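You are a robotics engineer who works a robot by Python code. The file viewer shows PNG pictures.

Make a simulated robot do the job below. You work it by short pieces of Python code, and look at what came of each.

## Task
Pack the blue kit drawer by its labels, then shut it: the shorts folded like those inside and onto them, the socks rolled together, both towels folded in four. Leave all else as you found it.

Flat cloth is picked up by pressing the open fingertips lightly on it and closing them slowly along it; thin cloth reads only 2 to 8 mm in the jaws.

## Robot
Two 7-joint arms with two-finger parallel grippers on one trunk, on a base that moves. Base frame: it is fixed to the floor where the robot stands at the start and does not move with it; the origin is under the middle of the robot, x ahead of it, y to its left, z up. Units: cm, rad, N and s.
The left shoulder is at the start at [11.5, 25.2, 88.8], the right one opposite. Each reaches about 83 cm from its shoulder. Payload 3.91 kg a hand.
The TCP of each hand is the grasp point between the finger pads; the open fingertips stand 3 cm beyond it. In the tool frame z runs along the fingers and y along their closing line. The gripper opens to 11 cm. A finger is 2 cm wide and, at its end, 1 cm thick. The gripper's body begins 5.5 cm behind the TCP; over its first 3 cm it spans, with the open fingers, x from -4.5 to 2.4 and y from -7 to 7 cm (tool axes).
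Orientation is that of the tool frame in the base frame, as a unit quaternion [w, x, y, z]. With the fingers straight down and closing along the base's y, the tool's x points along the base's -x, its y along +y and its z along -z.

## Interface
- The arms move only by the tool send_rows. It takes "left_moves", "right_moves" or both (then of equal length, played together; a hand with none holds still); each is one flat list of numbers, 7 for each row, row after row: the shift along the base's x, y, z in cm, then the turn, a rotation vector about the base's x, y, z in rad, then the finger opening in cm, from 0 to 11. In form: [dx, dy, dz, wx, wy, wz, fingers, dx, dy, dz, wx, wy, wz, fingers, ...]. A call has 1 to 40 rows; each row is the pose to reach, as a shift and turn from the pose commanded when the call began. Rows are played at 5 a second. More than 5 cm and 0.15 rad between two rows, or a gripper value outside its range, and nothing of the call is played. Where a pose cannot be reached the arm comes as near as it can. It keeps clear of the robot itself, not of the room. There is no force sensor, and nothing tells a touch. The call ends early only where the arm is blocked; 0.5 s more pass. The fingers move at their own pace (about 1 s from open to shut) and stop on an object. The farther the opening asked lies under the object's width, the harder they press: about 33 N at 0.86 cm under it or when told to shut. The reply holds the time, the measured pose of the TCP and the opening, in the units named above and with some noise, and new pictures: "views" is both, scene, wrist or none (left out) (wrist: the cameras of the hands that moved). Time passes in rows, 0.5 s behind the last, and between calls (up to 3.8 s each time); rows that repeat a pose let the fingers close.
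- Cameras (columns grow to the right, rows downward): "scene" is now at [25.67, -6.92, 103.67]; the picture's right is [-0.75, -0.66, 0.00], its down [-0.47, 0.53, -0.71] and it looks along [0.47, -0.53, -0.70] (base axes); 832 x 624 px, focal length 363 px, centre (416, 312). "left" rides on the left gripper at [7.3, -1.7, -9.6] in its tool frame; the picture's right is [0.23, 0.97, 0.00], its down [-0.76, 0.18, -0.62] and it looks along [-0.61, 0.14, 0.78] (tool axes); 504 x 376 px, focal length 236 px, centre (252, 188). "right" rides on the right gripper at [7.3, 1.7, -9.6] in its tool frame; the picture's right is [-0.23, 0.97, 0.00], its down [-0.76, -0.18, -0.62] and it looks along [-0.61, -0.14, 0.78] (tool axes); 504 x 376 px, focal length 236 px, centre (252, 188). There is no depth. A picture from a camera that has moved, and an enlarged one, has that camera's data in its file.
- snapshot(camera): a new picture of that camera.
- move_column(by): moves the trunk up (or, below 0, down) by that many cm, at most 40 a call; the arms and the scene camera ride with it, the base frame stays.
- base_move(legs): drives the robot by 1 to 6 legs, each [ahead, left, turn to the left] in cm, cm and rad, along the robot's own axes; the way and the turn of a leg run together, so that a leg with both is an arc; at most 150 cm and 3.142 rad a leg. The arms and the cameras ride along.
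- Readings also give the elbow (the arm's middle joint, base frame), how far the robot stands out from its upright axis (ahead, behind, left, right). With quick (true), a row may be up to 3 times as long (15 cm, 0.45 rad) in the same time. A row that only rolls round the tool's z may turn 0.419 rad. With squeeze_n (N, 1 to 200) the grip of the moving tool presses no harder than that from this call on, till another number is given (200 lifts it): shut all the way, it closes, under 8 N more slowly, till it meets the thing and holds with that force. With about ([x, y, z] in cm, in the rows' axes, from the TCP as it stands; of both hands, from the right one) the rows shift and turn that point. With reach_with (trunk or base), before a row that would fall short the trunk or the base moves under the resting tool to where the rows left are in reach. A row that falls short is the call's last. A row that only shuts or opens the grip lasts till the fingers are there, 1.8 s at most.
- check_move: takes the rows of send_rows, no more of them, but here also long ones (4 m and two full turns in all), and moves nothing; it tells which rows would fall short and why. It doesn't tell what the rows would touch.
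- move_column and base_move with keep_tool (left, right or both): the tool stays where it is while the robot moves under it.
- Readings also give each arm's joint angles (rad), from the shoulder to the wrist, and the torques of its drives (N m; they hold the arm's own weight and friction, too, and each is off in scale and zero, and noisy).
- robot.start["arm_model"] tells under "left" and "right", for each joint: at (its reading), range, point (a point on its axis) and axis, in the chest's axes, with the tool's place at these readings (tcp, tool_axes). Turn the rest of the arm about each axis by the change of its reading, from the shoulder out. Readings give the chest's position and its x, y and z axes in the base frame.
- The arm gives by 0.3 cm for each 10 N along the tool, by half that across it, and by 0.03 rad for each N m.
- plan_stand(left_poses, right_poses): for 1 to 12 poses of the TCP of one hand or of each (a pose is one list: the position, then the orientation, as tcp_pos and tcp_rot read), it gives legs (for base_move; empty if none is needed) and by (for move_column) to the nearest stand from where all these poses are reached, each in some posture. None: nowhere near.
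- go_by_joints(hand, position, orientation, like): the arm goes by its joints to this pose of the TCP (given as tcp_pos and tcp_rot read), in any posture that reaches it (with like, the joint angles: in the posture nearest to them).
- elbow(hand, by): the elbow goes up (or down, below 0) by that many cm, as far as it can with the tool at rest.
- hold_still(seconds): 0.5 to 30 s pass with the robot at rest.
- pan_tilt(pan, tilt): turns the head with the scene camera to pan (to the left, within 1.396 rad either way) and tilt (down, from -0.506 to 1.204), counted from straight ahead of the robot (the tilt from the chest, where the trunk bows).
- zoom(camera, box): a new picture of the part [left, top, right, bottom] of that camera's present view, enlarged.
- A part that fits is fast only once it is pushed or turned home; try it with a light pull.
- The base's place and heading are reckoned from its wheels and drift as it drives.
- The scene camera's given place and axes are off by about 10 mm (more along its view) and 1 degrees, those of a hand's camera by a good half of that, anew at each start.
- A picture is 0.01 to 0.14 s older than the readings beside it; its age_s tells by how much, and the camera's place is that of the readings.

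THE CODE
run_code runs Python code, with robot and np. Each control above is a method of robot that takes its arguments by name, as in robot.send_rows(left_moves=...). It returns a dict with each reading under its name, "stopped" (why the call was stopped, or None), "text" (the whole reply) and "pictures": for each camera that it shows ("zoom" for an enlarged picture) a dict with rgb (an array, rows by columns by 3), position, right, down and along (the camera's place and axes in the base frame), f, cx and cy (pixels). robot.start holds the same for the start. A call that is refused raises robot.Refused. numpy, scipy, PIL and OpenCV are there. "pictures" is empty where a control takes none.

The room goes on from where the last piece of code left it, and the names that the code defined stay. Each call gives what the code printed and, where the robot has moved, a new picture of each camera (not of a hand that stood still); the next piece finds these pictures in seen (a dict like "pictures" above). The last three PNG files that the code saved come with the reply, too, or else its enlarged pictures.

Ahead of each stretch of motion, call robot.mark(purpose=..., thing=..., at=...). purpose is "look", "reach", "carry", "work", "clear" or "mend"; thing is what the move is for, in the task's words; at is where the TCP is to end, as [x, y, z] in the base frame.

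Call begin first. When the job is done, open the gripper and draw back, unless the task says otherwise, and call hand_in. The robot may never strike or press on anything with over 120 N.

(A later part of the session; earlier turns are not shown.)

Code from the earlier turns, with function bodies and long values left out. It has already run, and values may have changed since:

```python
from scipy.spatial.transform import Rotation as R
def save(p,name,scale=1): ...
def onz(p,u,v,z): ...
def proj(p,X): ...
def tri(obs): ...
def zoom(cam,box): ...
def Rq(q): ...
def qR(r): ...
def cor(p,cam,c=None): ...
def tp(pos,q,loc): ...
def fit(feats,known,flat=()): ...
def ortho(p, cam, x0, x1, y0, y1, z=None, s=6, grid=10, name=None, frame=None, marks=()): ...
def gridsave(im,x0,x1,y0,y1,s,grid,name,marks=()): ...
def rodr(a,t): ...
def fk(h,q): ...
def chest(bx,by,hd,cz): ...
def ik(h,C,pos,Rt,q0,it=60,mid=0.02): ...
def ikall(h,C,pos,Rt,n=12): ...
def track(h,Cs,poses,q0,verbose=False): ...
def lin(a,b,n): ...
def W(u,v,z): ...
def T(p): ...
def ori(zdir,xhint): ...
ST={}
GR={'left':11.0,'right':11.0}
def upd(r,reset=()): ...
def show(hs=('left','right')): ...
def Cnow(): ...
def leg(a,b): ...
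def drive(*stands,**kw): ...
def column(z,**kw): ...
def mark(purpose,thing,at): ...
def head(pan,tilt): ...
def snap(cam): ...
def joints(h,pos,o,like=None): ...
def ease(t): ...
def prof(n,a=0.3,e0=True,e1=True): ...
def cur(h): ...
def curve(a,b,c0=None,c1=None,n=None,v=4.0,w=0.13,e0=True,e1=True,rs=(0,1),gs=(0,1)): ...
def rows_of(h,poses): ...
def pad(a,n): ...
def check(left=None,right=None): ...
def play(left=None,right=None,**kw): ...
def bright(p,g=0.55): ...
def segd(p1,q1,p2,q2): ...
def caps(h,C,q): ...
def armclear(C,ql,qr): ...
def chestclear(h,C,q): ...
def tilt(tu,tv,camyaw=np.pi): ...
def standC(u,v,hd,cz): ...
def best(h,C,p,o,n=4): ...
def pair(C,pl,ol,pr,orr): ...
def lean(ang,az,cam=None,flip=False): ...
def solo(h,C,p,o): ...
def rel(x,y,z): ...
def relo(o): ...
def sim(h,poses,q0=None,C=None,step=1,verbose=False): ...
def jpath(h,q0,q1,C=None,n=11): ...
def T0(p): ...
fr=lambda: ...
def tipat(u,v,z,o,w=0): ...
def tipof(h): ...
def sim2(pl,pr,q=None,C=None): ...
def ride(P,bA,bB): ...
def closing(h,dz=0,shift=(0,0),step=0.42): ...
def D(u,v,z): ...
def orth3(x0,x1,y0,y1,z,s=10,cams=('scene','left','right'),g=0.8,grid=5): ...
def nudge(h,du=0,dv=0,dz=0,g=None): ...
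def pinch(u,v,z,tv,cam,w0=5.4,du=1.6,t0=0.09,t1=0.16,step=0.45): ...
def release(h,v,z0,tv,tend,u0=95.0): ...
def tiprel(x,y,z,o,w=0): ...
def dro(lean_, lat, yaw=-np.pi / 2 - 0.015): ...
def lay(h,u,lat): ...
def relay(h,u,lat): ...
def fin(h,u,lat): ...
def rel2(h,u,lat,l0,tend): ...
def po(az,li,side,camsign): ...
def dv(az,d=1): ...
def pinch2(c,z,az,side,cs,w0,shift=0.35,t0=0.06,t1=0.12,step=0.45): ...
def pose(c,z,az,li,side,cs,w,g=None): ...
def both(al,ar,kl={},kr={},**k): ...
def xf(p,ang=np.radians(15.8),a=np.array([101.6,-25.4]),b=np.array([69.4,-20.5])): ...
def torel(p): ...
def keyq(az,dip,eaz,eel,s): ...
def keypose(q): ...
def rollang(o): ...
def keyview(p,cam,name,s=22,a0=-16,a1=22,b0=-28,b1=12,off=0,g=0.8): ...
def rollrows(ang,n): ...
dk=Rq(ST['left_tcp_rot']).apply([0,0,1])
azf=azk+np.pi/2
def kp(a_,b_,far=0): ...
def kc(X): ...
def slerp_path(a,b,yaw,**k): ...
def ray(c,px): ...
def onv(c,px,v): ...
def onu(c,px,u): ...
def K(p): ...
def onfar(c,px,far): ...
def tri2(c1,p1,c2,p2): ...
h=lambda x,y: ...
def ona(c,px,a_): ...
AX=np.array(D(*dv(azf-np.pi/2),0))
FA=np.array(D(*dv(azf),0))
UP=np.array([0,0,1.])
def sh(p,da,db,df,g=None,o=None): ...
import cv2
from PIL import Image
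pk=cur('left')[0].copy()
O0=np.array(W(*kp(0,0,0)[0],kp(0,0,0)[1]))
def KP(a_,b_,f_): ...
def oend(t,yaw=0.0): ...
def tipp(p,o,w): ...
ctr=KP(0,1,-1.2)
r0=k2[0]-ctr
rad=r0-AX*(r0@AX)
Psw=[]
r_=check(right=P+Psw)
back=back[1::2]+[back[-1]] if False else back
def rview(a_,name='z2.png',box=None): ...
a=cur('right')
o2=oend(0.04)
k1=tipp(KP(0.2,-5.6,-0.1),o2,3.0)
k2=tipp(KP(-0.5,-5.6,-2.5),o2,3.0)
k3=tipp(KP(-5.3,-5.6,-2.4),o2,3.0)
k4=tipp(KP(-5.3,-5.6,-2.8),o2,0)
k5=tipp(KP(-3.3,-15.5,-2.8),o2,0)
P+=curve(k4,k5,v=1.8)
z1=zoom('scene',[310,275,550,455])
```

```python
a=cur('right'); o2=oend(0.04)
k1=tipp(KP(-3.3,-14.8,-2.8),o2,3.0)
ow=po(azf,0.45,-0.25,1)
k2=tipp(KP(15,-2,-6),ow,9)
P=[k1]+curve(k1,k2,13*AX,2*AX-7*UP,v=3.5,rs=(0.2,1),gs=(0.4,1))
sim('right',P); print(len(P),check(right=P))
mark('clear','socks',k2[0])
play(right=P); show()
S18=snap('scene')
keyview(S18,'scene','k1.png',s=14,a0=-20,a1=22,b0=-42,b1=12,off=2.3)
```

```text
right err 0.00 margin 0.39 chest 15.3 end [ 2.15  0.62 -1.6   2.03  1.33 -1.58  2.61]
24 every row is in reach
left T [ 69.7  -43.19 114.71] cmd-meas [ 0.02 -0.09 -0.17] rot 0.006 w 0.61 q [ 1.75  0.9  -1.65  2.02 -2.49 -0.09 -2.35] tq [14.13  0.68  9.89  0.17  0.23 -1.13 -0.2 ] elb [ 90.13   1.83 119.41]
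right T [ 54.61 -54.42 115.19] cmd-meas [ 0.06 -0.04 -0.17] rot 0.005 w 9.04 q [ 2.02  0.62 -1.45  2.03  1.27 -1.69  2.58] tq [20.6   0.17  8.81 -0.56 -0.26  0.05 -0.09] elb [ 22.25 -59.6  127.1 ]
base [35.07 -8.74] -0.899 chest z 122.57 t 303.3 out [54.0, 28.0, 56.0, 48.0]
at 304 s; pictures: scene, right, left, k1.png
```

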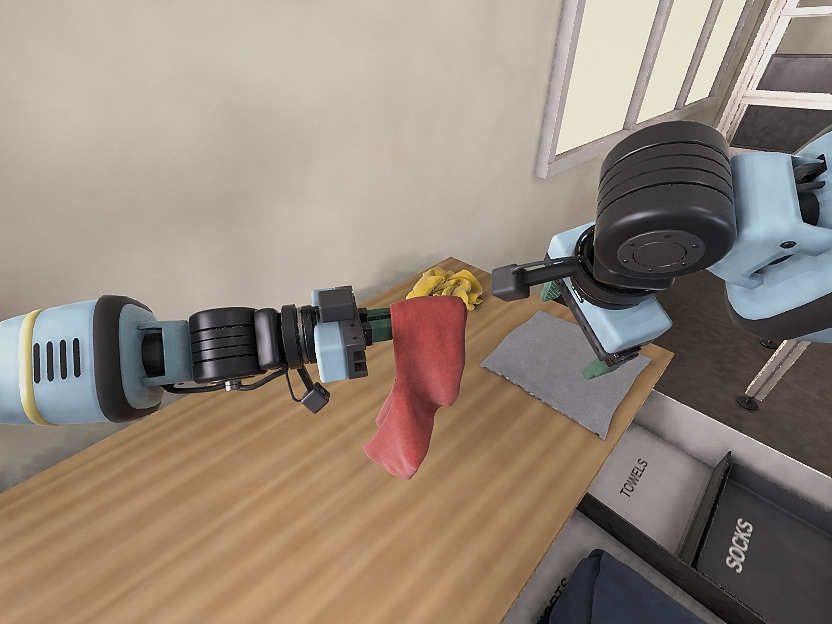

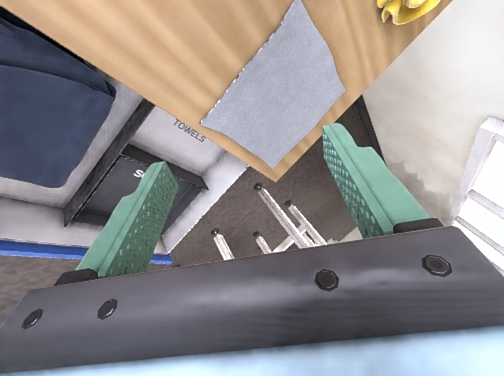

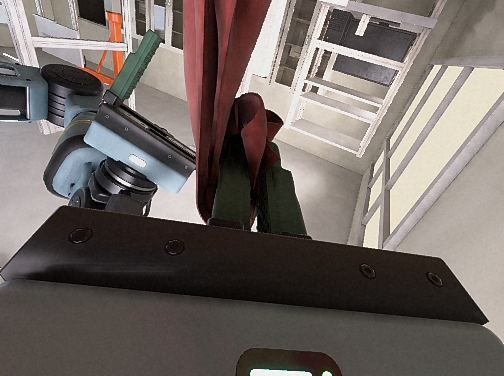

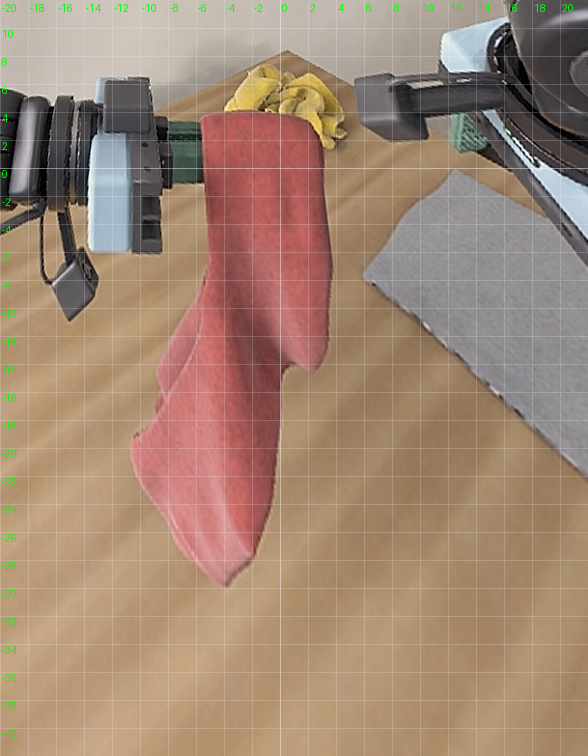

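```python
z1=zoom('scene',[330,380,490,500]); save(z1,'z1.png',1)
from scipy.optimize import least_squares
C=Cnow(); ql=np.array(ST['left_joint angles']); qr=np.array(ST['right_joint angles'])
def kq(dip,s,zt=113.5,az=None,qref=None):
    qref=ql if qref is None else qref
    az=(azf-np.pi/2 if az is None else az)
    d=np.array(D(*(dv(az)*np.cos(dip)),-np.sin(dip)))
    mk=lambda x:np.r_[x,s*2.82/5.78,0,s*2.96/5.78]
    def res(x):
        p_,o_=keypose(mk(x))[:2]
        return np.r_[30*(o_.apply([0,0,1])-d),0.3*(p_[2]-zt),0.3*(x-qref[:4])]
    return mk(least_squares(res,qref[:4]).x)
p0,o0=keypose(ql)[:2]; print('model err',(p0-cur('left')[0]).round(2),(o0.inv()*cur('left')[1]).magnitude())
for dip,s,zt in [(0.05,-4.8,114),(0.12,-0.8,113),(0.35,2,109),(0.35,5.3,109),(0.35,5.3,105)]:
    q=kq(dip,s,zt); p_,o_=keypose(q)[:2]
    print(dip,s,q.round(2),T(p_).round(1),K(p_),'roll %.2f'%rollang(o_),'chest %.1f arm %.1f'%(chestclear('left',C,q),armclear(C,q,qr)))
print(K(cur('right')[0]),K(cur('right')[0]+cur('right')[1].apply([7.3,1.7,-9.6])))
```

```text
model err [-0.11  0.08  0.14] 0.004601991758339983
0.05 -4.8 [ 1.65  0.84 -1.54  2.05 -2.34  0.   -2.46] [ 67. -44. 114.] [-1.  -0.4 -2. ] roll -0.09 chest 20.6 arm 7.7
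0.12 -0.8 [ 1.76  0.86 -1.67  2.06 -0.39  0.   -0.41] [ 67.5 -43.3 113. ] [-1.8 -1.4 -1.9] roll 2.23 chest 20.6 arm 8.8
0.35 2 [ 2.06  0.75 -2.03  1.99  0.98  0.    1.02] [ 68.1 -44.4 109. ] [-1.2 -5.4 -0.8] roll -0.42 chest 20.8 arm 9.2
0.35 5.3 [ 2.06  0.75 -2.03  1.99  2.59  0.    2.71] [ 68.2 -44.4 109. ] [-1.2 -5.4 -0.8] roll 2.56 chest 20.8 arm 9.8
0.35 5.3 [ 1.92  0.81 -1.98  2.01  2.59  0.    2.71] [ 68.8 -42.5 105. ] [-3.2 -9.4 -1.2] roll 2.43 chest 21.8 arm 13.0
[14.3  0.6 -7.3] [ 4.8  8.  -9.5]
at 306 s; pictures: z1.png
```

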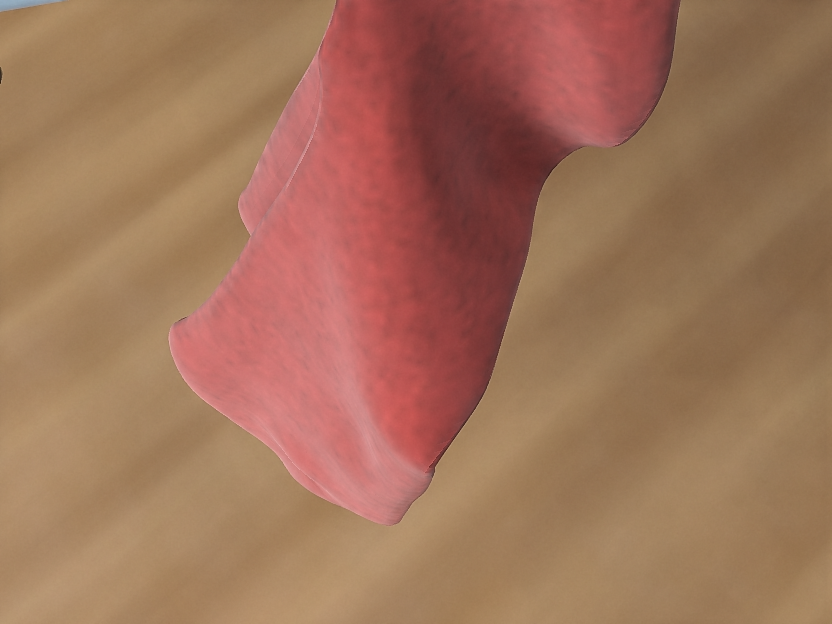

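```python
def kgo(dip,s,zt):
    q=kq(dip,s,zt,qref=np.array(ST['left_joint angles'])); p_,o_=keypose(q)[:2]
    mark('work','socks',p_)
    joints('left',p_,o_,like=q)
    global pk,dk,O0
    pk=cur('left')[0].copy(); dk=cur('left')[1].apply([0,0,1]); O0=pk+3*dk
    show(('left',))
kgo(0.12,-0.8,113)
S18=snap('scene')
keyview(S18,'scene','k1.png',s=18,a0=-20,a1=16,b0=-30,b1=10,off=2.3)
```

```text
Traceback (most recent call last):
  File "code129", line 8, in <module>
    kgo(0.12,-0.8,113)
    ~~~^^^^^^^^^^^^^^^
  File "code129", line 4, in kgo
    joints('left',p_,o_,like=q)
    ~~~~~~^^^^^^^^^^^^^^^^^^^^^
  File "code14", line 5, in joints
    return upd(robot.go_by_joints(hand=h,position=[float(a) for a in pos],orientation=qR(o),**kw),(h,))
               ~~~~~~~~~~~~~~~~~~^^^^^^^^^^^^^^^^^^^^^^^^^^^^^^^^^^^^^^^^^^^^^^^^^^^^^^^^^^^^^^^^
Refused: it found no way there; nothing moved
at 306 s; pictures: scene
```

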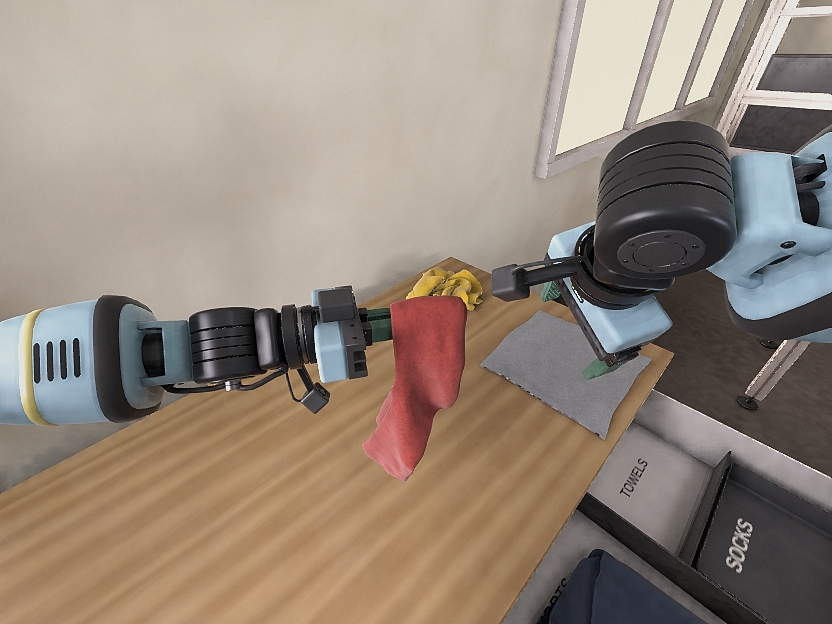

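```python
def roll(ang,n):
    a=cur('left')
    return [(a[0],a[1]*R.from_rotvec([0,0,-ang*t]),0) for t in prof(n,0.2)]
P=roll(3.6,15)
print(np.diff([0]+[3.6*t for t in prof(15,0.2)]).round(2))
print(check(left=P))
```

```text
[0.11 0.18 0.25 0.28 0.28 0.28 0.28 0.28 0.28 0.28 0.28 0.28 0.25 0.18
 0.11]
left hand would fall short: row 13, 14, 15 (row 13: joint 5, 7 at its end (1 is at the shoulder); short by 0.2 cm and 1.937 rad; another posture of the arm reaches the last pose; with reach_with the robot looks for a place from which the rows are in reach)
at 306 s; pictures: scene
```

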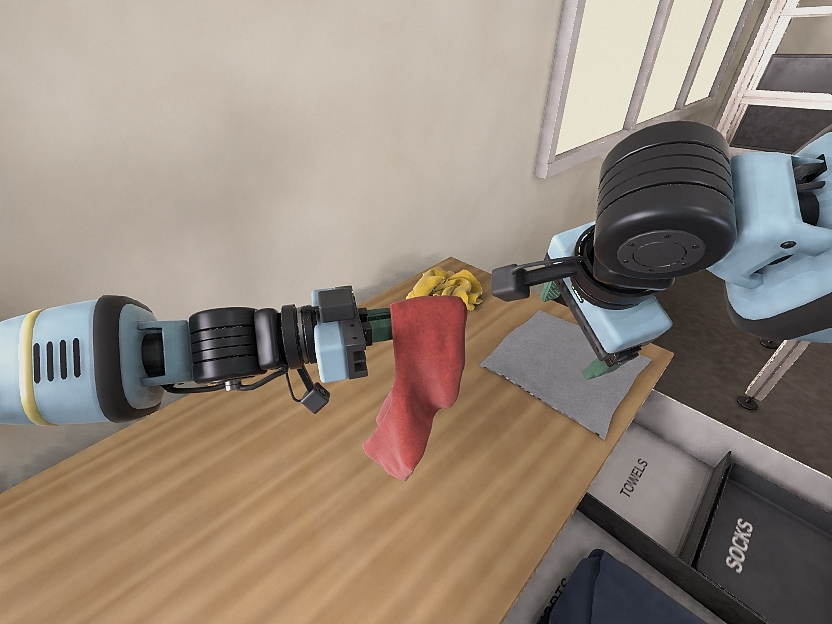

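```python
def rollflat(ang,n):
    z=cur('left')[1].apply([0,0,1]); out=[]
    for t in prof(n,0.2): out+=[0,0,0]+[float(x) for x in -ang*t*z]+[0]
    return out
def doroll(ang,n):
    rows=rollflat(ang,n); r_=robot.check_move(left_moves=rows)['text']
    print(r_[:200])
    if 'every row' not in r_: return
    mark('work','socks',cur('left')[0])
    upd(robot.send_rows(left_moves=rows),('left',)); show(('left',))
doroll(3.8,16)
print(GR, rollang(cur('left')[1]))
S18=snap('scene')
keyview(S18,'scene','k1.png',s=18,a0=-20,a1=16,b0=-30,b1=10,off=2.3)
```

```text
every row is in reach
left T [ 69.69 -43.21 114.67] cmd-meas [0. 0. 0.] rot 0.0 w 0.53 q [ 2.17  0.8  -2.17  2.02 -1.7  -0.39  0.82] tq [15.09 -2.06  8.98 -2.61  0.23 -1.5  -0.17] elb [ 89.35  -0.63 128.11]
base [35.07 -8.74] -0.899 chest z 122.55 t 309.9 out [54.0, 28.0, 55.0, 48.0]
{'left': 0.0, 'right': 9.0} 2.4768802948136974
at 311 s; pictures: scene, left, k1.png
```

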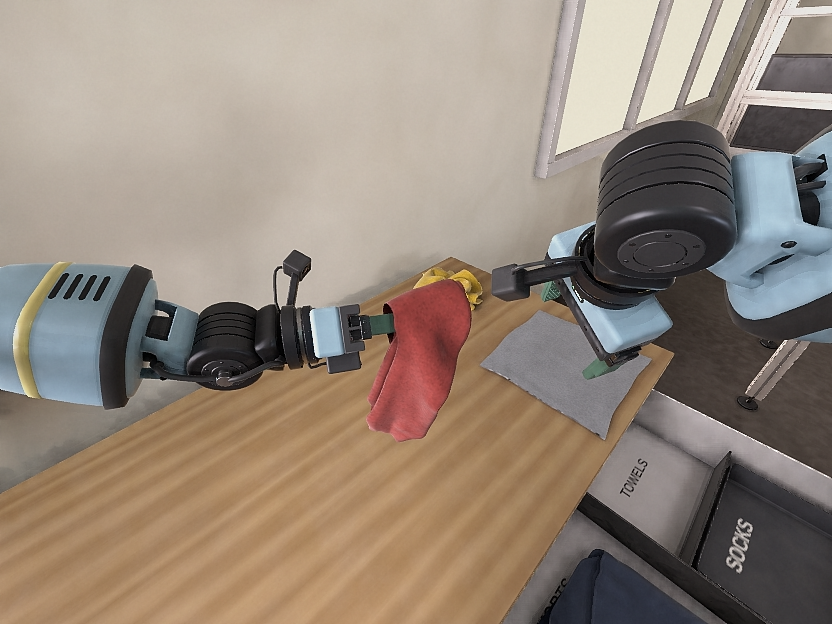

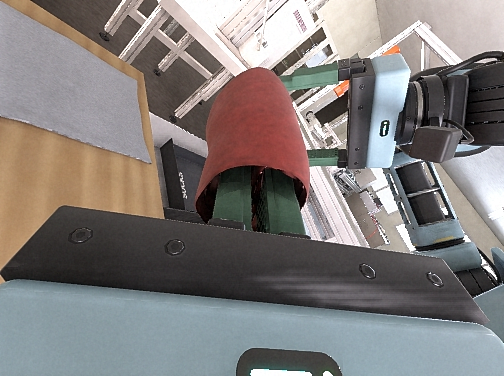

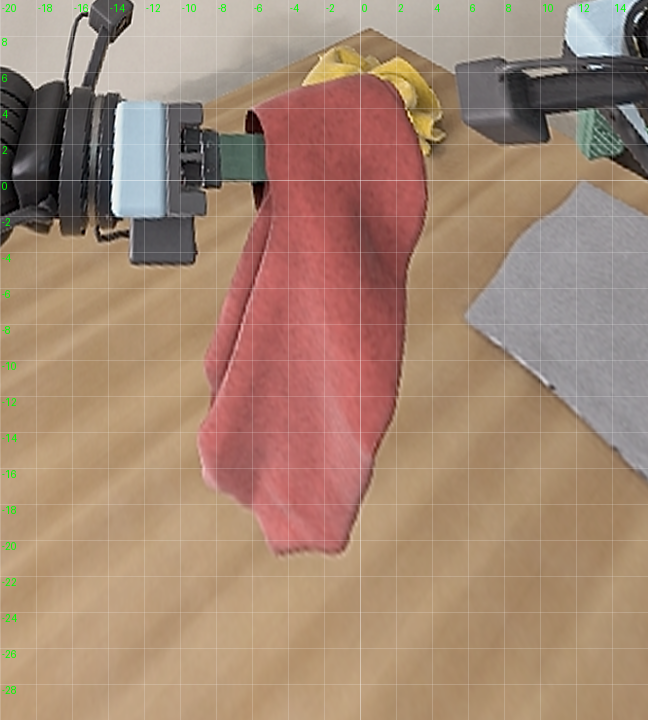

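```python
C=Cnow()
q=kq(0.2,1.3,112,qref=np.array(ST['left_joint angles'])); p_,o_=keypose(q)[:2]
print(q.round(2),K(p_),(cur('left')[1].inv()*o_).as_rotvec().round(2))
try:
    kgo(0.2,1.3,112)
except robot.Refused as e: print(e)
S18=snap('scene')
keyview(S18,'scene','k1.png',s=18,a0=-20,a1=16,b0=-24,b1=10,off=2.8)
```

```text
[ 1.89  0.84 -1.81  2.05  0.63  0.    0.67] [-1.9 -2.4 -1.5] [ 0.19  0.05 -2.28]
left T [ 67.88 -43.44 112.  ] cmd-meas [0. 0. 0.] rot 0.0 w 0.53 q [ 1.89  0.84 -1.81  2.05  0.12 -0.    1.18] tq [14.72 -0.61  9.52 -0.89  0.33  0.   -0.13] elb [ 90.1    0.02 122.13]
base [35.07 -8.74] -0.899 chest z 122.55 t 315.3 out [54.0, 28.0, 55.0, 48.0]
at 316 s; pictures: scene, left, k1.png
```

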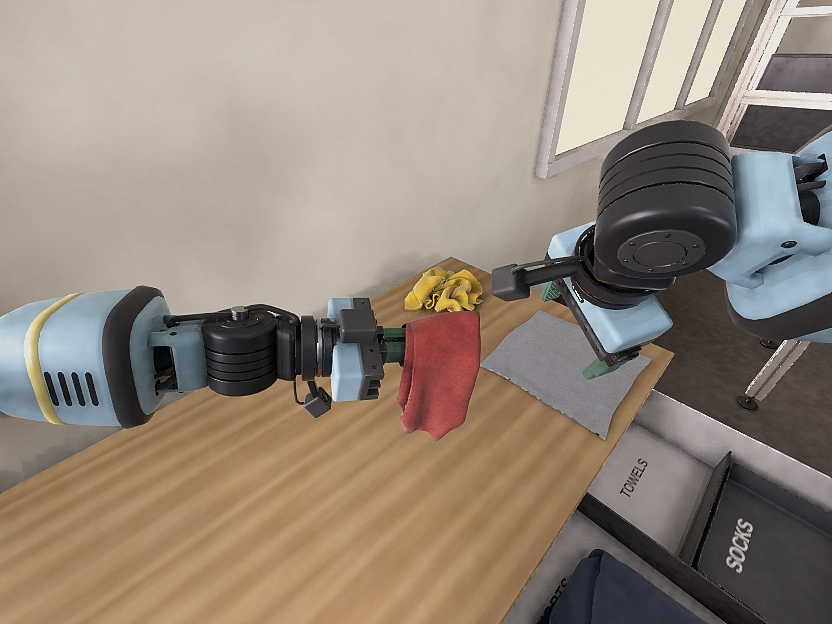

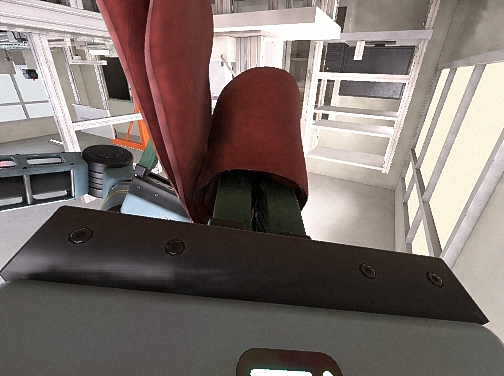

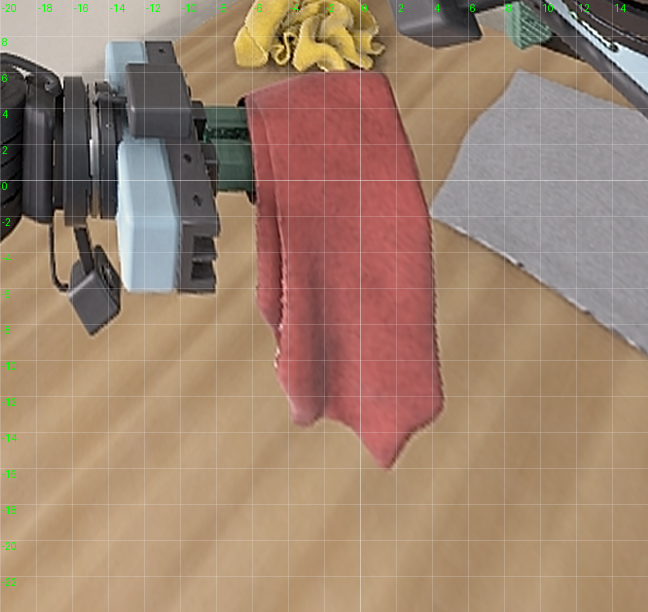

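```python
doroll(3.0,13)
pk=cur('left')[0].copy(); dk=cur('left')[1].apply([0,0,1]); O0=pk+3*dk
S18=snap('scene')
z1=zoom('scene',[360,270,540,405]); save(z1,'z1.png',1)
keyview(z1,'scene','k1.png',s=24,a0=-16,a1=12,b0=-16,b1=10,off=2.8)
```

```text
every row is in reach
left T [ 67.88 -43.44 112.01] cmd-meas [0. 0. 0.] rot 0.0 w 0.53 q [ 1.9   0.84 -1.83  2.05  1.72  0.02  2.58] tq [14.85 -0.53  9.42 -1.09  0.37  0.75 -0.12] elb [ 89.98  -0.09 122.4 ]
base [35.07 -8.74] -0.899 chest z 122.55 t 322.4 out [54.0, 28.0, 55.0, 48.0]
at 323 s; pictures: scene, left, z1.png, k1.png
```

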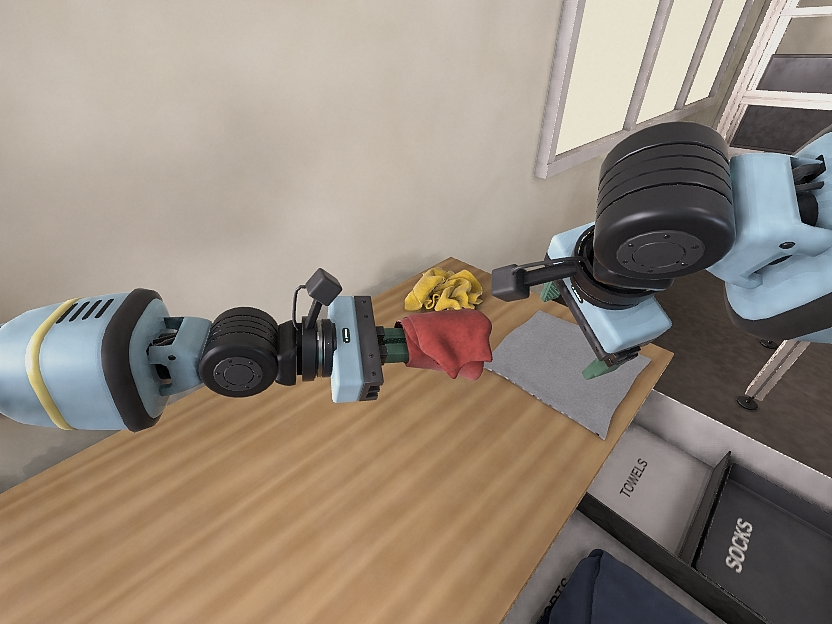

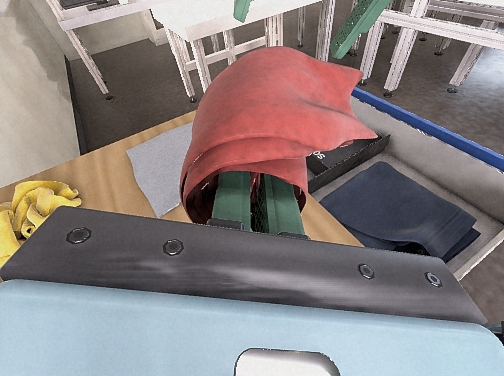

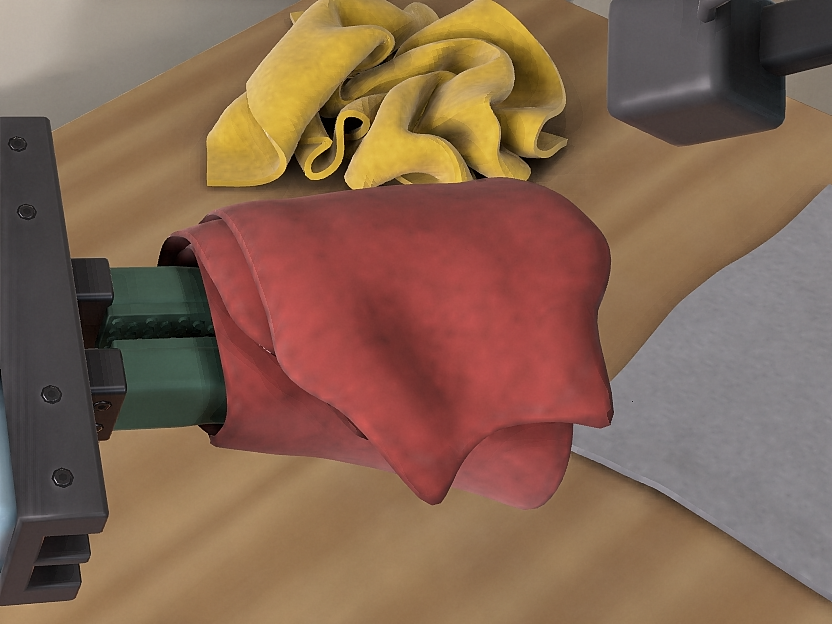

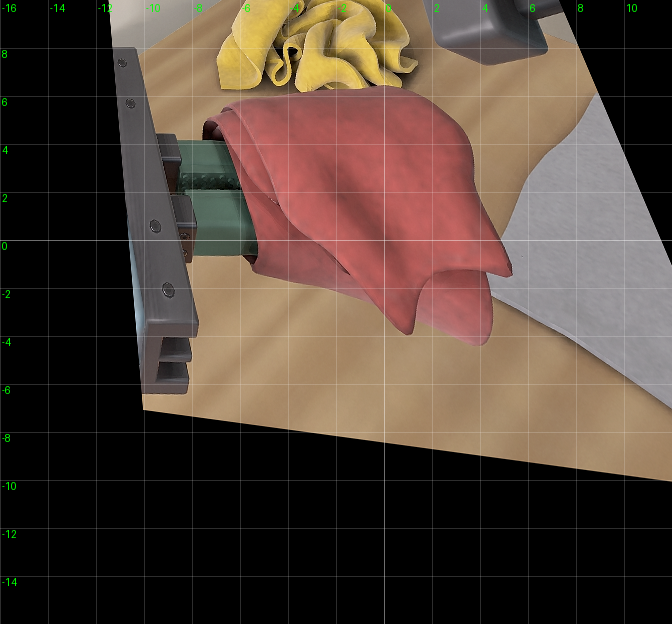

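```python
C=Cnow(); aL=cur('left'); a=cur('right')
BU=np.cross(dk,FA); BU*=np.sign(BU[2]); print(dk.round(2),BU.round(2),'roll',rollang(aL[1]))
def KA(a_,b_,f_): return O0+a_*dk+b_*BU+f_*FA
camL=aL[0]+aL[1].apply([7.3,-1.7,-9.6])
z1c=cor(z1,'scene'); Hl=snap('left'); clh=cor(Hl,'left')
for nm,ps,pl in [('toe a',(433,503),(380,137)),('toe b',(611,425),(363,72))]:
    p_,e=tri2(z1c,ps,clh,pl); d=p_-O0; print(nm,np.round([d@dk,d@BU,d@FA],1),round(e,2))
for li,side in [(0.15,-0.25),(0.15,-0.35),(0.3,-0.35),(0.0,-0.35)]:
    o=po(azf,li,side,1); zt=o.apply([0,0,1])
    g=tipp(KA(1.7,0,-0.4)+3.3*zt,o,11)
    camR=g[0]+o.apply([7.3,1.7,-9.6])
    pre=(g[0]-7.5*zt+1.0*dk,o,11)
    P=curve(a,pre,5*UP,3*dk+1*UP,v=3.5,e1=False)+curve(pre,g,v=2.5,e0=False)
    print(li,side,'cams',np.linalg.norm(camR-camL).round(1),end=' '); sim('right',P)
    qq=ik('right',C,g[0],o.as_matrix(),np.array(ST['right_joint angles']))
    print('  armclear',armclear(C,np.array(ST['left_joint angles']),qq[0] if isinstance(qq,tuple) else qq))
```

```text
[-0.43 -0.88 -0.19] [-0.08 -0.17  0.98] roll -2.8093892576915303
toe a [-1.5  0.9 -6.9] 0.63
toe b [ 2.1  3.1 -7. ] 0.75
0.15 -0.25 cams 4.3 right err 0.00 margin 0.38 chest 15.2 end [ 2.23  0.12 -1.83  1.53  1.69 -1.51  2.57]
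  armclear -3.6591578322230847
0.15 -0.35 cams 4.6 right err 0.00 margin 0.37 chest 14.4 end [ 2.26  0.07 -1.87  1.51  1.68 -1.56  2.58]
  armclear -3.872700406640819
0.3 -0.35 cams 4.5 right err 0.00 margin 0.30 chest 14.3 end [ 2.2   0.13 -1.79  1.64  1.48 -1.56  2.7 ]
  armclear -3.5903654678163406
0.0 -0.35 cams 5.1 right err 0.00 margin 0.31 chest 13.4 end [ 2.26  0.01 -1.91  1.37  1.82 -1.62  2.47]
  armclear -3.4334354785971755
at 324 s; pictures: none, as the robot has not moved
```

```python
for un in (0,1.15):
  oL=aL[1]*R.from_rotvec([0,0,un]); camL=aL[0]+oL.apply([7.3,-1.7,-9.6])
  qL=np.array(ST['left_joint angles']); qL[6]-=un
  for li,side in [(0.15,0.2),(0.15,0.3),(0.0,0.3),(0.3,0.3)]:
    o=po(azf,li,side,1); zt=o.apply([0,0,1])
    g=tipp(KA(1.7,0,-0.3)+3.3*zt,o,11)
    camR=g[0]+o.apply([7.3,1.7,-9.6])
    pre=(g[0]-7.5*zt+1.0*dk,o,11)
    P=curve(a,pre,5*UP,3*dk+1*UP,v=3.5,e1=False)+curve(pre,g,v=2.5,e0=False)
    qq=ik('right',C,g[0],o.as_matrix(),np.array(ST['right_joint angles']))
    print(un,li,side,'z.dk %.2f'%(zt@dk),'cams',np.linalg.norm(camR-camL).round(1),'arm %.1f'%armclear(C,qL,qq[0] if isinstance(qq,tuple) else qq),end=' '); sim('right',P)
```

```text
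0 0.15 0.2 z.dk -0.01 cams 7.3 arm -1.3 right err 0.00 margin 0.40 chest 16.2 end [ 2.07  0.33 -1.64  1.59  1.78 -1.32  2.45]
0 0.15 0.3 z.dk -0.11 cams 8.5 arm -1.4 right err 0.00 margin 0.40 chest 16.1 end [ 2.02  0.38 -1.59  1.59  1.81 -1.28  2.41]
0 0.0 0.3 z.dk -0.10 cams 8.7 arm -1.4 right err 0.00 margin 0.40 chest 16.1 end [ 2.03  0.31 -1.6   1.45  1.94 -1.4   2.33]
0 0.3 0.3 z.dk -0.11 cams 8.5 arm -1.4 right err 0.00 margin 0.41 chest 16.1 end [ 1.97  0.43 -1.53  1.72  1.62 -1.22  2.51]
1.15 0.15 0.2 z.dk -0.01 cams 12.2 arm -1.3 right err 0.00 margin 0.40 chest 16.2 end [ 2.07  0.33 -1.64  1.59  1.78 -1.32  2.45]
1.15 0.15 0.3 z.dk -0.11 cams 13.2 arm -1.4 right err 0.00 margin 0.40 chest 16.1 end [ 2.02  0.38 -1.59  1.59  1.81 -1.28  2.41]
1.15 0.0 0.3 z.dk -0.10 cams 14.0 arm -1.4 right err 0.00 margin 0.40 chest 16.1 end [ 2.03  0.31 -1.6   1.45  1.94 -1.4   2.33]
1.15 0.3 0.3 z.dk -0.11 cams 12.4 arm -1.4 right err 0.00 margin 0.41 chest 16.1 end [ 1.97  0.43 -1.53  1.72  1.62 -1.22  2.51]
at 324 s; pictures: none, as the robot has not moved
```

```python
o=po(azf,0.1,0.22,1); zt=o.apply([0,0,1])
gG=tipp(KA(1.8,0,-0.4)+3.4*zt,o,11)
pre=(gG[0]-7.8*zt+1.2*dk,o,11)
PR=curve(a,pre,5*UP,3*dk+1*UP,v=3.2)
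PL=[(aL[0],aL[1]*R.from_rotvec([0,0,1.15*t]),0) for t in prof(7)]
print(len(PR),check(left=PL,right=PR))
mark('reach','socks',gG[0])
play(left=PL,right=PR); show()
z1=zoom('scene',[360,250,560,400]); save(z1,'z1.png',1)
```

```text
6 every row is in reach
left T [ 67.85 -43.42 112.03] cmd-meas [ 0.03 -0.02 -0.02] rot 0.003 w 0.53 q [ 1.67  0.86 -1.55  2.05  1.52 -0.15  1.55] tq [14.62  1.1   9.33  0.12  0.07  0.61 -0.34] elb [ 89.85   0.72 117.78]
right T [ 63.04 -49.24 118.18] cmd-meas [ 0.05 -0.08 -0.15] rot 0.003 w 10.85 q [ 1.96  0.35 -1.27  1.51  1.73 -1.68  2.41] tq [23.9   0.84  8.58  0.56  0.07  0.19 -0.03] elb [ 30.76 -57.29 126.29]
base [35.07 -8.74] -0.899 chest z 122.68 t 326.2 out [56.0, 28.0, 55.0, 41.0]
at 327 s; pictures: scene, right, left, z1.png
```

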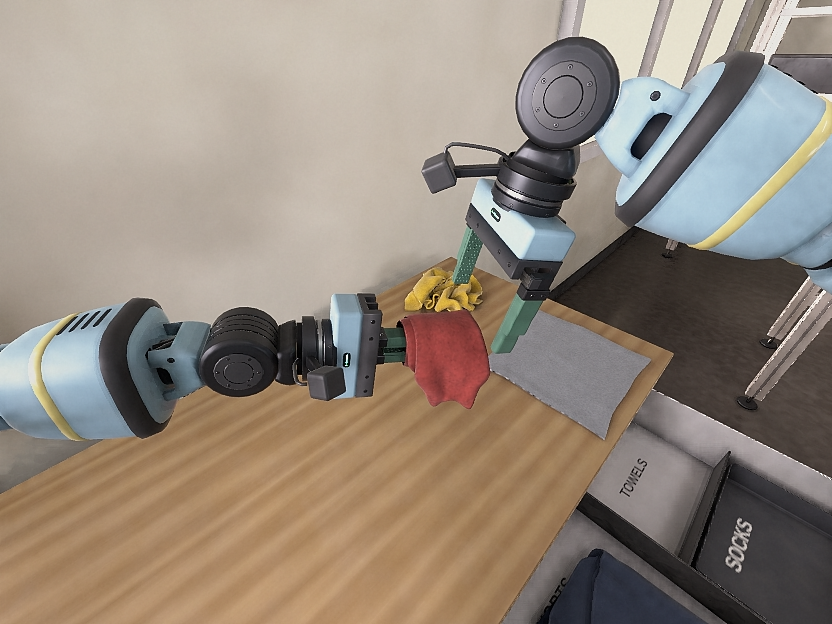

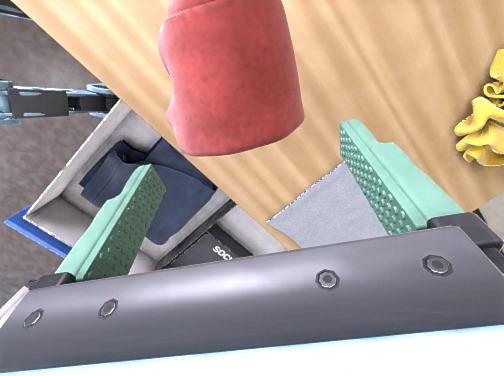

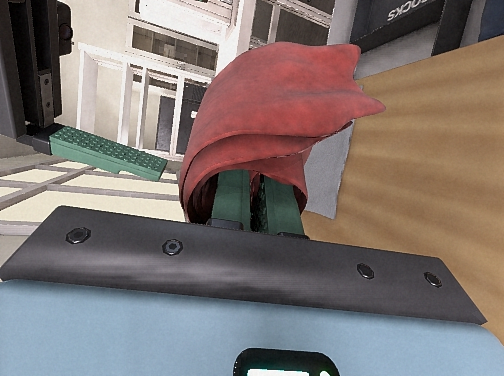

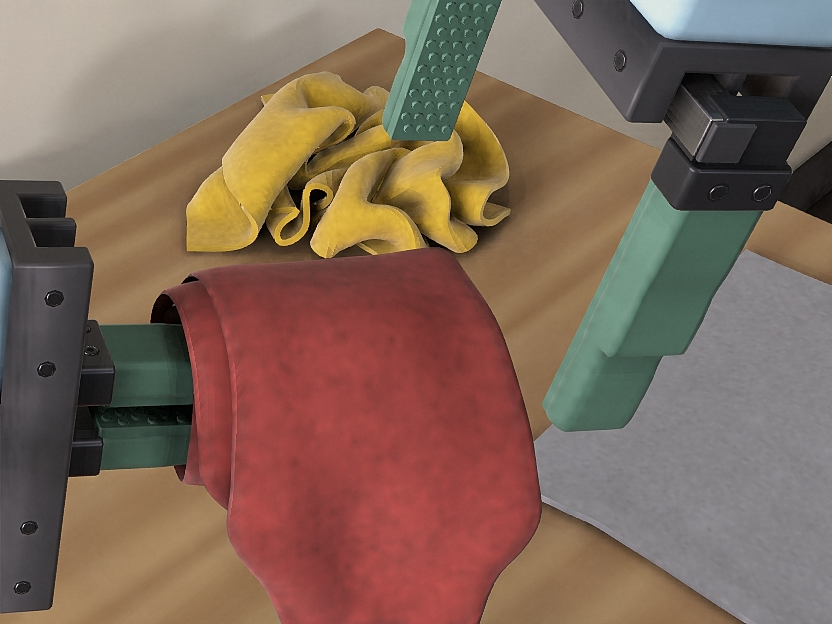

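```python
Hr=snap('right'); cr=cor(Hr,'right'); cz=cor(z1,'scene')
def onb(c,px,b):
    o_,d=ray(c,px); t=(b-(o_-O0)@BU)/(d@BU); p_=o_+t*d-O0; return np.round([p_@dk,p_@BU,p_@FA],1)
for nm,px in [('end mid',(240,152)),('end near',(182,152)),('end far',(303,118)),('near side',(160,60)),('far side',(293,50))]:
    print(nm,[onb(cr,px,b).tolist() for b in (0,1.5,3,4)])
for nm,ps,pr in [('end near',(540,510),(182,152)),('end top',(480,290),(270,143))]:
    p_,e=tri2(cz,ps,cr,pr); d=p_-O0; print(nm,np.round([d@dk,d@BU,d@FA],1),round(e,2))
```

```text
end mid [[4.7, -0.0, -1.5], [4.0, 1.5, -1.3], [3.2, 3.0, -1.2], [2.7, 4.0, -1.1]]
end near [[3.6, -0.0, -5.7], [2.9, 1.5, -5.2], [2.3, 3.0, -4.7], [1.8, 4.0, -4.4]]
end far [[3.3, -0.0, 3.7], [2.7, 1.5, 3.3], [2.1, 3.0, 3.0], [1.6, 4.0, 2.8]]
near side [[-2.5, -0.0, -4.6], [-2.6, 1.5, -4.2], [-2.7, 3.0, -3.8], [-2.8, 4.0, -3.5]]
far side [[-1.2, 0.0, 3.5], [-1.4, 1.5, 3.2], [-1.6, 3.0, 2.8], [-1.8, 4.0, 2.6]]
end near [ 3.5 -0.2 -5.7] 0.32
end top [3.6 2.2 0.8] 0.07
at 327 s; pictures: none, as the robot has not moved
```

```python
a=cur('right'); aL=cur('left')
g1=tipp(KA(1.4,0,-1.0)+3.4*zt,o,11); g2=tipp(KA(1.4,0,-0.2)+3.4*zt,o,2.7)
PR=curve(a,g1,v=2.5)+curve(g1,g2,n=6)+[g2]
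n0=len(PR)
PL=[aL]*n0+[(aL[0],aL[1],1.3)]*2
PR+=[g2]*2
g3=(g2[0]+9.5*dk,o,2.7)
PR+=curve(g2,g3,v=1.5)
print(len(PR),check(left=PL,right=PR))
mark('carry','socks',g3[0])
play(left=PL,right=PR); show()
z1=zoom('scene',[380,260,620,440]); save(z1,'z1.png',1)
Zl2=zoom('left',[140,0,400,195]); save(Zl2,'z2.png',2)
```

```text
23 every row is in reach
left T [ 67.91 -43.44 112.  ] cmd-meas [-0.03 -0.01  0.01] rot 0.004 w 1.29 q [ 1.68  0.86 -1.55  2.05  1.55 -0.15  1.52] tq [14.18  0.54  9.38 -0.25  0.21  0.7  -0.19] elb [ 89.85   0.72 117.78]
right T [ 60.78 -54.98 109.14] cmd-meas [ 0.07 -0.04 -0.22] rot 0.002 w 2.69 q [ 1.81  0.48 -1.33  1.53  1.63 -1.57  2.26] tq [24.21 -0.32  8.98  0.91  0.17  0.1  -0.06] elb [ 26.91 -58.97 121.2 ]
base [35.07 -8.74] -0.899 chest z 122.56 t 332.6 out [58.0, 28.0, 55.0, 45.0]
at 333 s; pictures: scene, right, left, z1.png, z2.png
```

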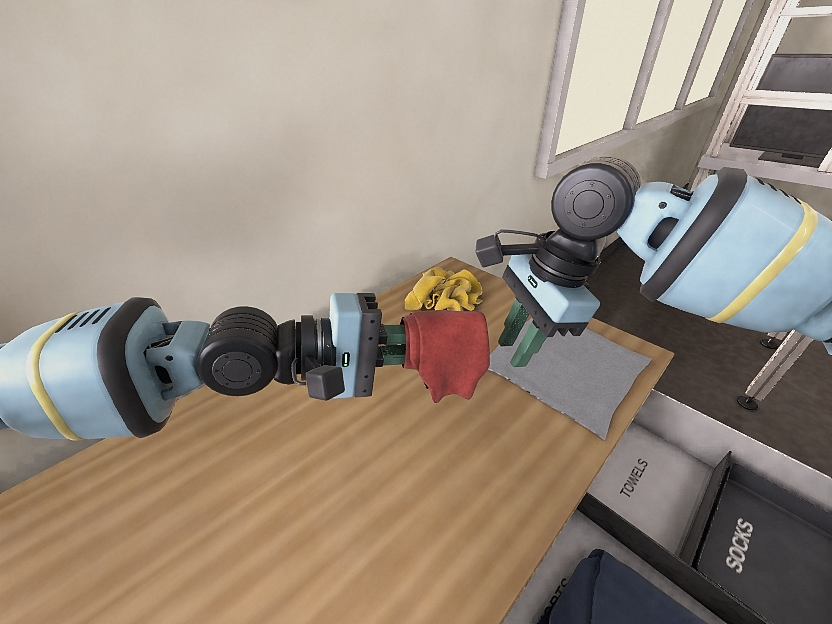

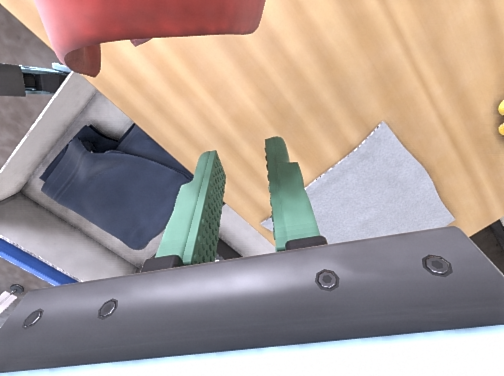

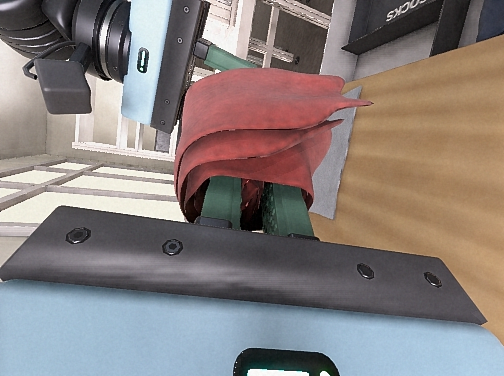

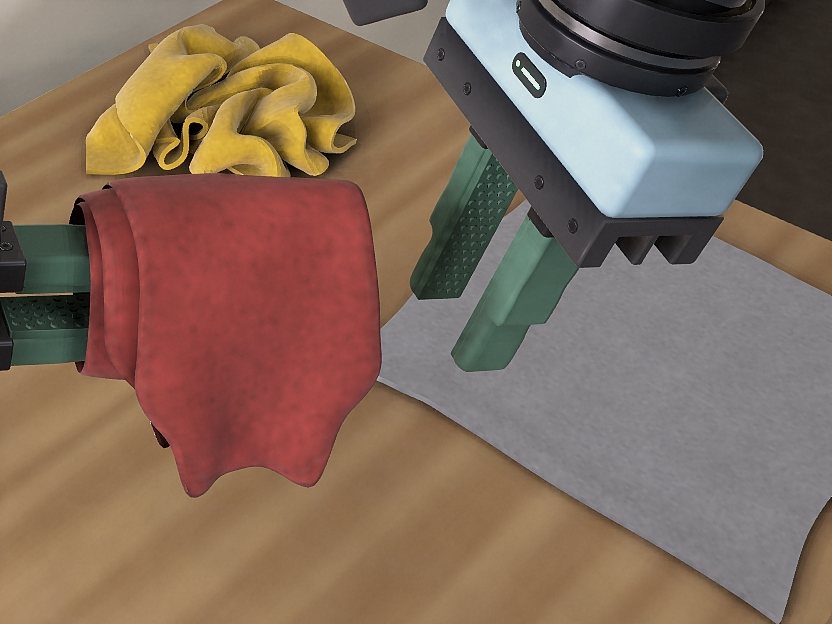

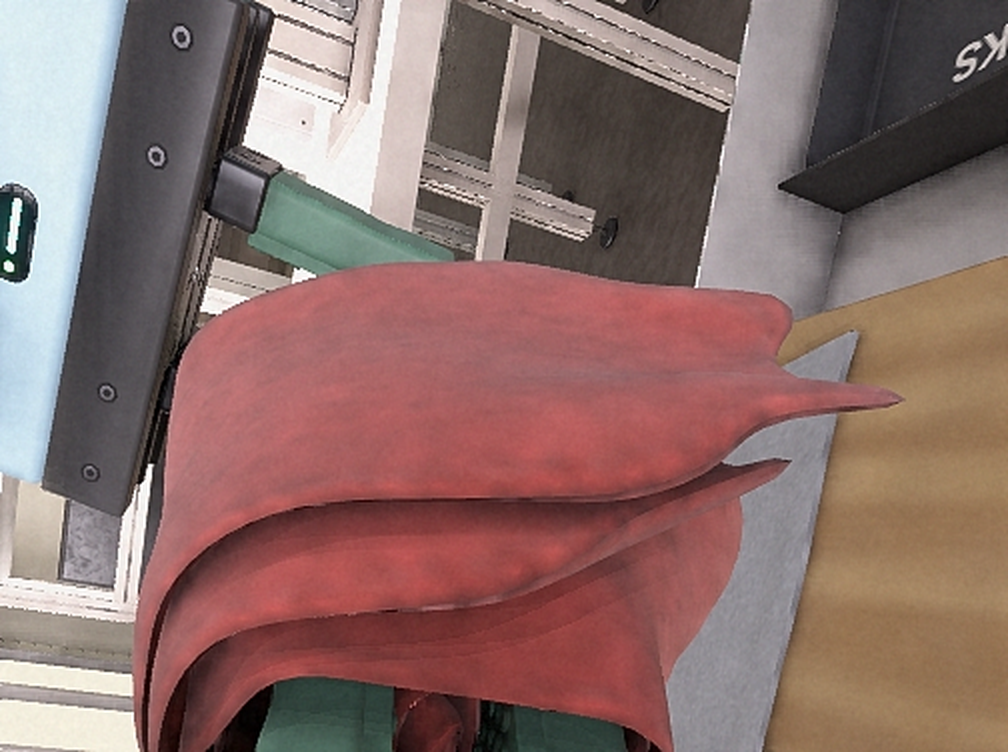

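```python
a=cur('right'); aL=cur('left')
g1=tipp(KA(1.6,0,-0.9)+3.4*zt,o,11); g2=tipp(KA(1.6,0,-0.2)+3.4*zt,o,0)
PR=curve(a,g1,n=7,gs=(0,0.45))+[g1]
PR+=[(g1[0]+(g2[0]-g1[0])*t,o,w_) for t,w_ in ((0.15,9),(0.3,7),(0.5,5),(0.7,3.3),(0.9,1.6),(1,0),(1,0))]
PL=[(aL[0],aL[1],0.9)]*len(PR)
print([round(p_[2],1) for p_ in PR],[K(p_[0])[0] for p_ in PR[:8]])
print(len(PR),check(left=PL,right=PR))
mark('mend','socks',g2[0])
play(left=PL,right=PR); show()
z1=zoom('scene',[360,250,580,415]); save(z1,'z1.png',1)
```

```text
[np.float64(4.2), np.float64(6.8), np.float64(10.2), np.float64(11.0), np.float64(11.0), np.float64(11.0), np.float64(11.0), 11, 9, 7, 5, 3.3, 1.6, 0, 0] [np.float64(9.9), np.float64(8.6), np.float64(6.9), np.float64(5.2), np.float64(3.5), np.float64(2.2), np.float64(1.5), np.float64(1.5)]
15 every row is in reach
left T [ 68.18 -43.26 112.09] cmd-meas [-0.29 -0.21 -0.08] rot 0.009 w 0.83 q [ 1.67  0.87 -1.55  2.05  1.55 -0.15  1.51] tq [14.01 -3.1   9.3   1.54  0.33  0.84 -0.09] elb [ 89.89   1.03 117.9 ]
right T [ 65.28 -47.4  110.87] cmd-meas [ 0.19  0.24 -0.14] rot 0.011 w 1.75 q [ 1.84  0.3  -1.34  1.53  1.62 -1.57  2.44] tq [25.09 -6.17 10.66  1.88  0.69  1.43  0.05] elb [ 32.42 -56.81 122.51]
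base [35.07 -8.74] -0.899 chest z 122.68 t 337.2 out [55.0, 28.0, 55.0, 39.0]
at 338 s; pictures: scene, right, left, z1.png
```

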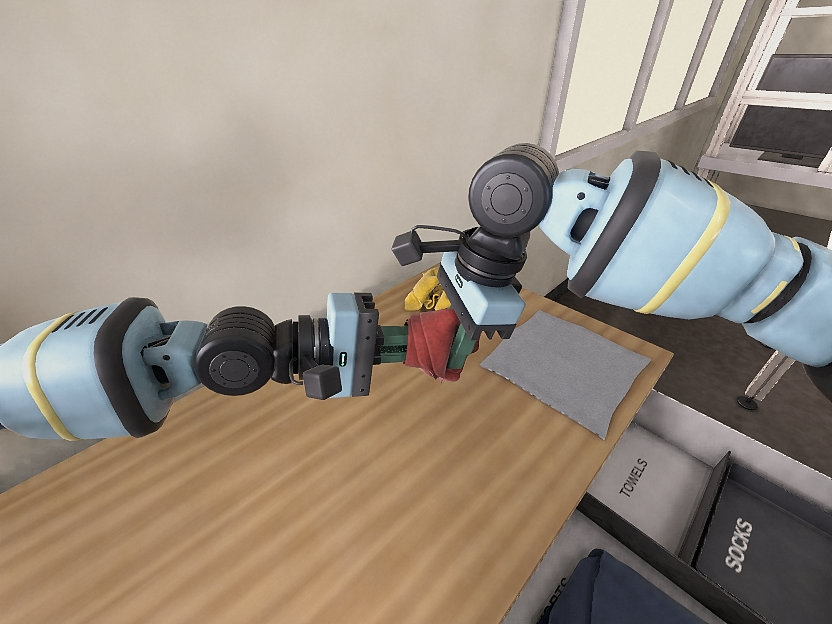

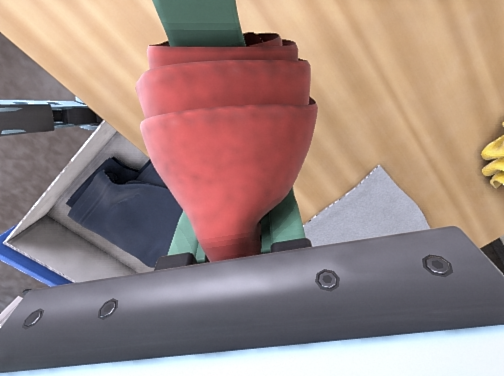

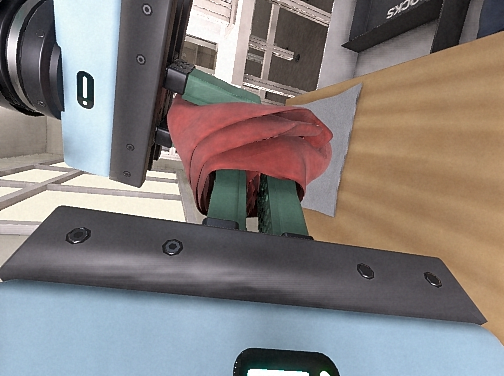

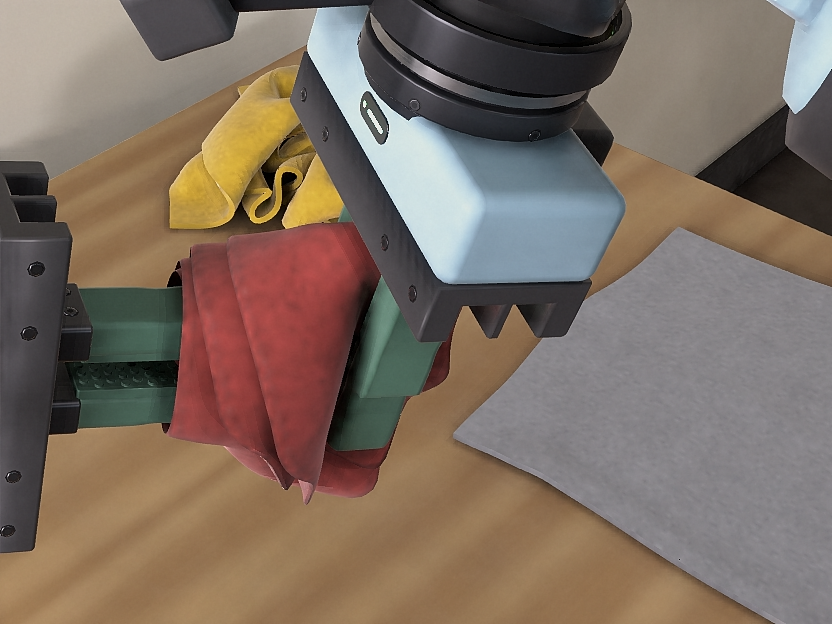

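```python
a=cur('right'); aL=cur('left')
g3=(a[0]+9.5*dk,a[1],0)
PR=curve(a,g3,v=1.4)
PL=[(aL[0],aL[1],1.25)]*len(PR)
mark('carry','socks',g3[0])
play(left=PL,right=PR); show()
z1=zoom('scene',[400,250,620,415]); save(z1,'z1.png',1)
Zl2=zoom('left',[140,0,400,195]); save(Zl2,'z2.png',2)
```

```text
left T [ 67.87 -43.46 111.99] cmd-meas [0.01 0.02 0.02] rot 0.006 w 1.22 q [ 1.67  0.86 -1.54  2.05  1.49 -0.15  1.58] tq [14.06  0.35  9.4  -0.11  0.08  0.64 -0.22] elb [ 89.85   0.74 117.59]
right T [ 60.66 -55.14 109.1 ] cmd-meas [ 0.1  -0.05 -0.22] rot 0.003 w 1.53 q [ 1.81  0.48 -1.34  1.53  1.63 -1.57  2.25] tq [25.02 -0.45  9.07  0.85  0.19  0.11 -0.04] elb [ 26.82 -59.05 121.32]
base [35.07 -8.74] -0.899 chest z 122.56 t 340.6 out [58.0, 28.0, 55.0, 45.0]
at 341 s; pictures: scene, right, left, z1.png, z2.png
```

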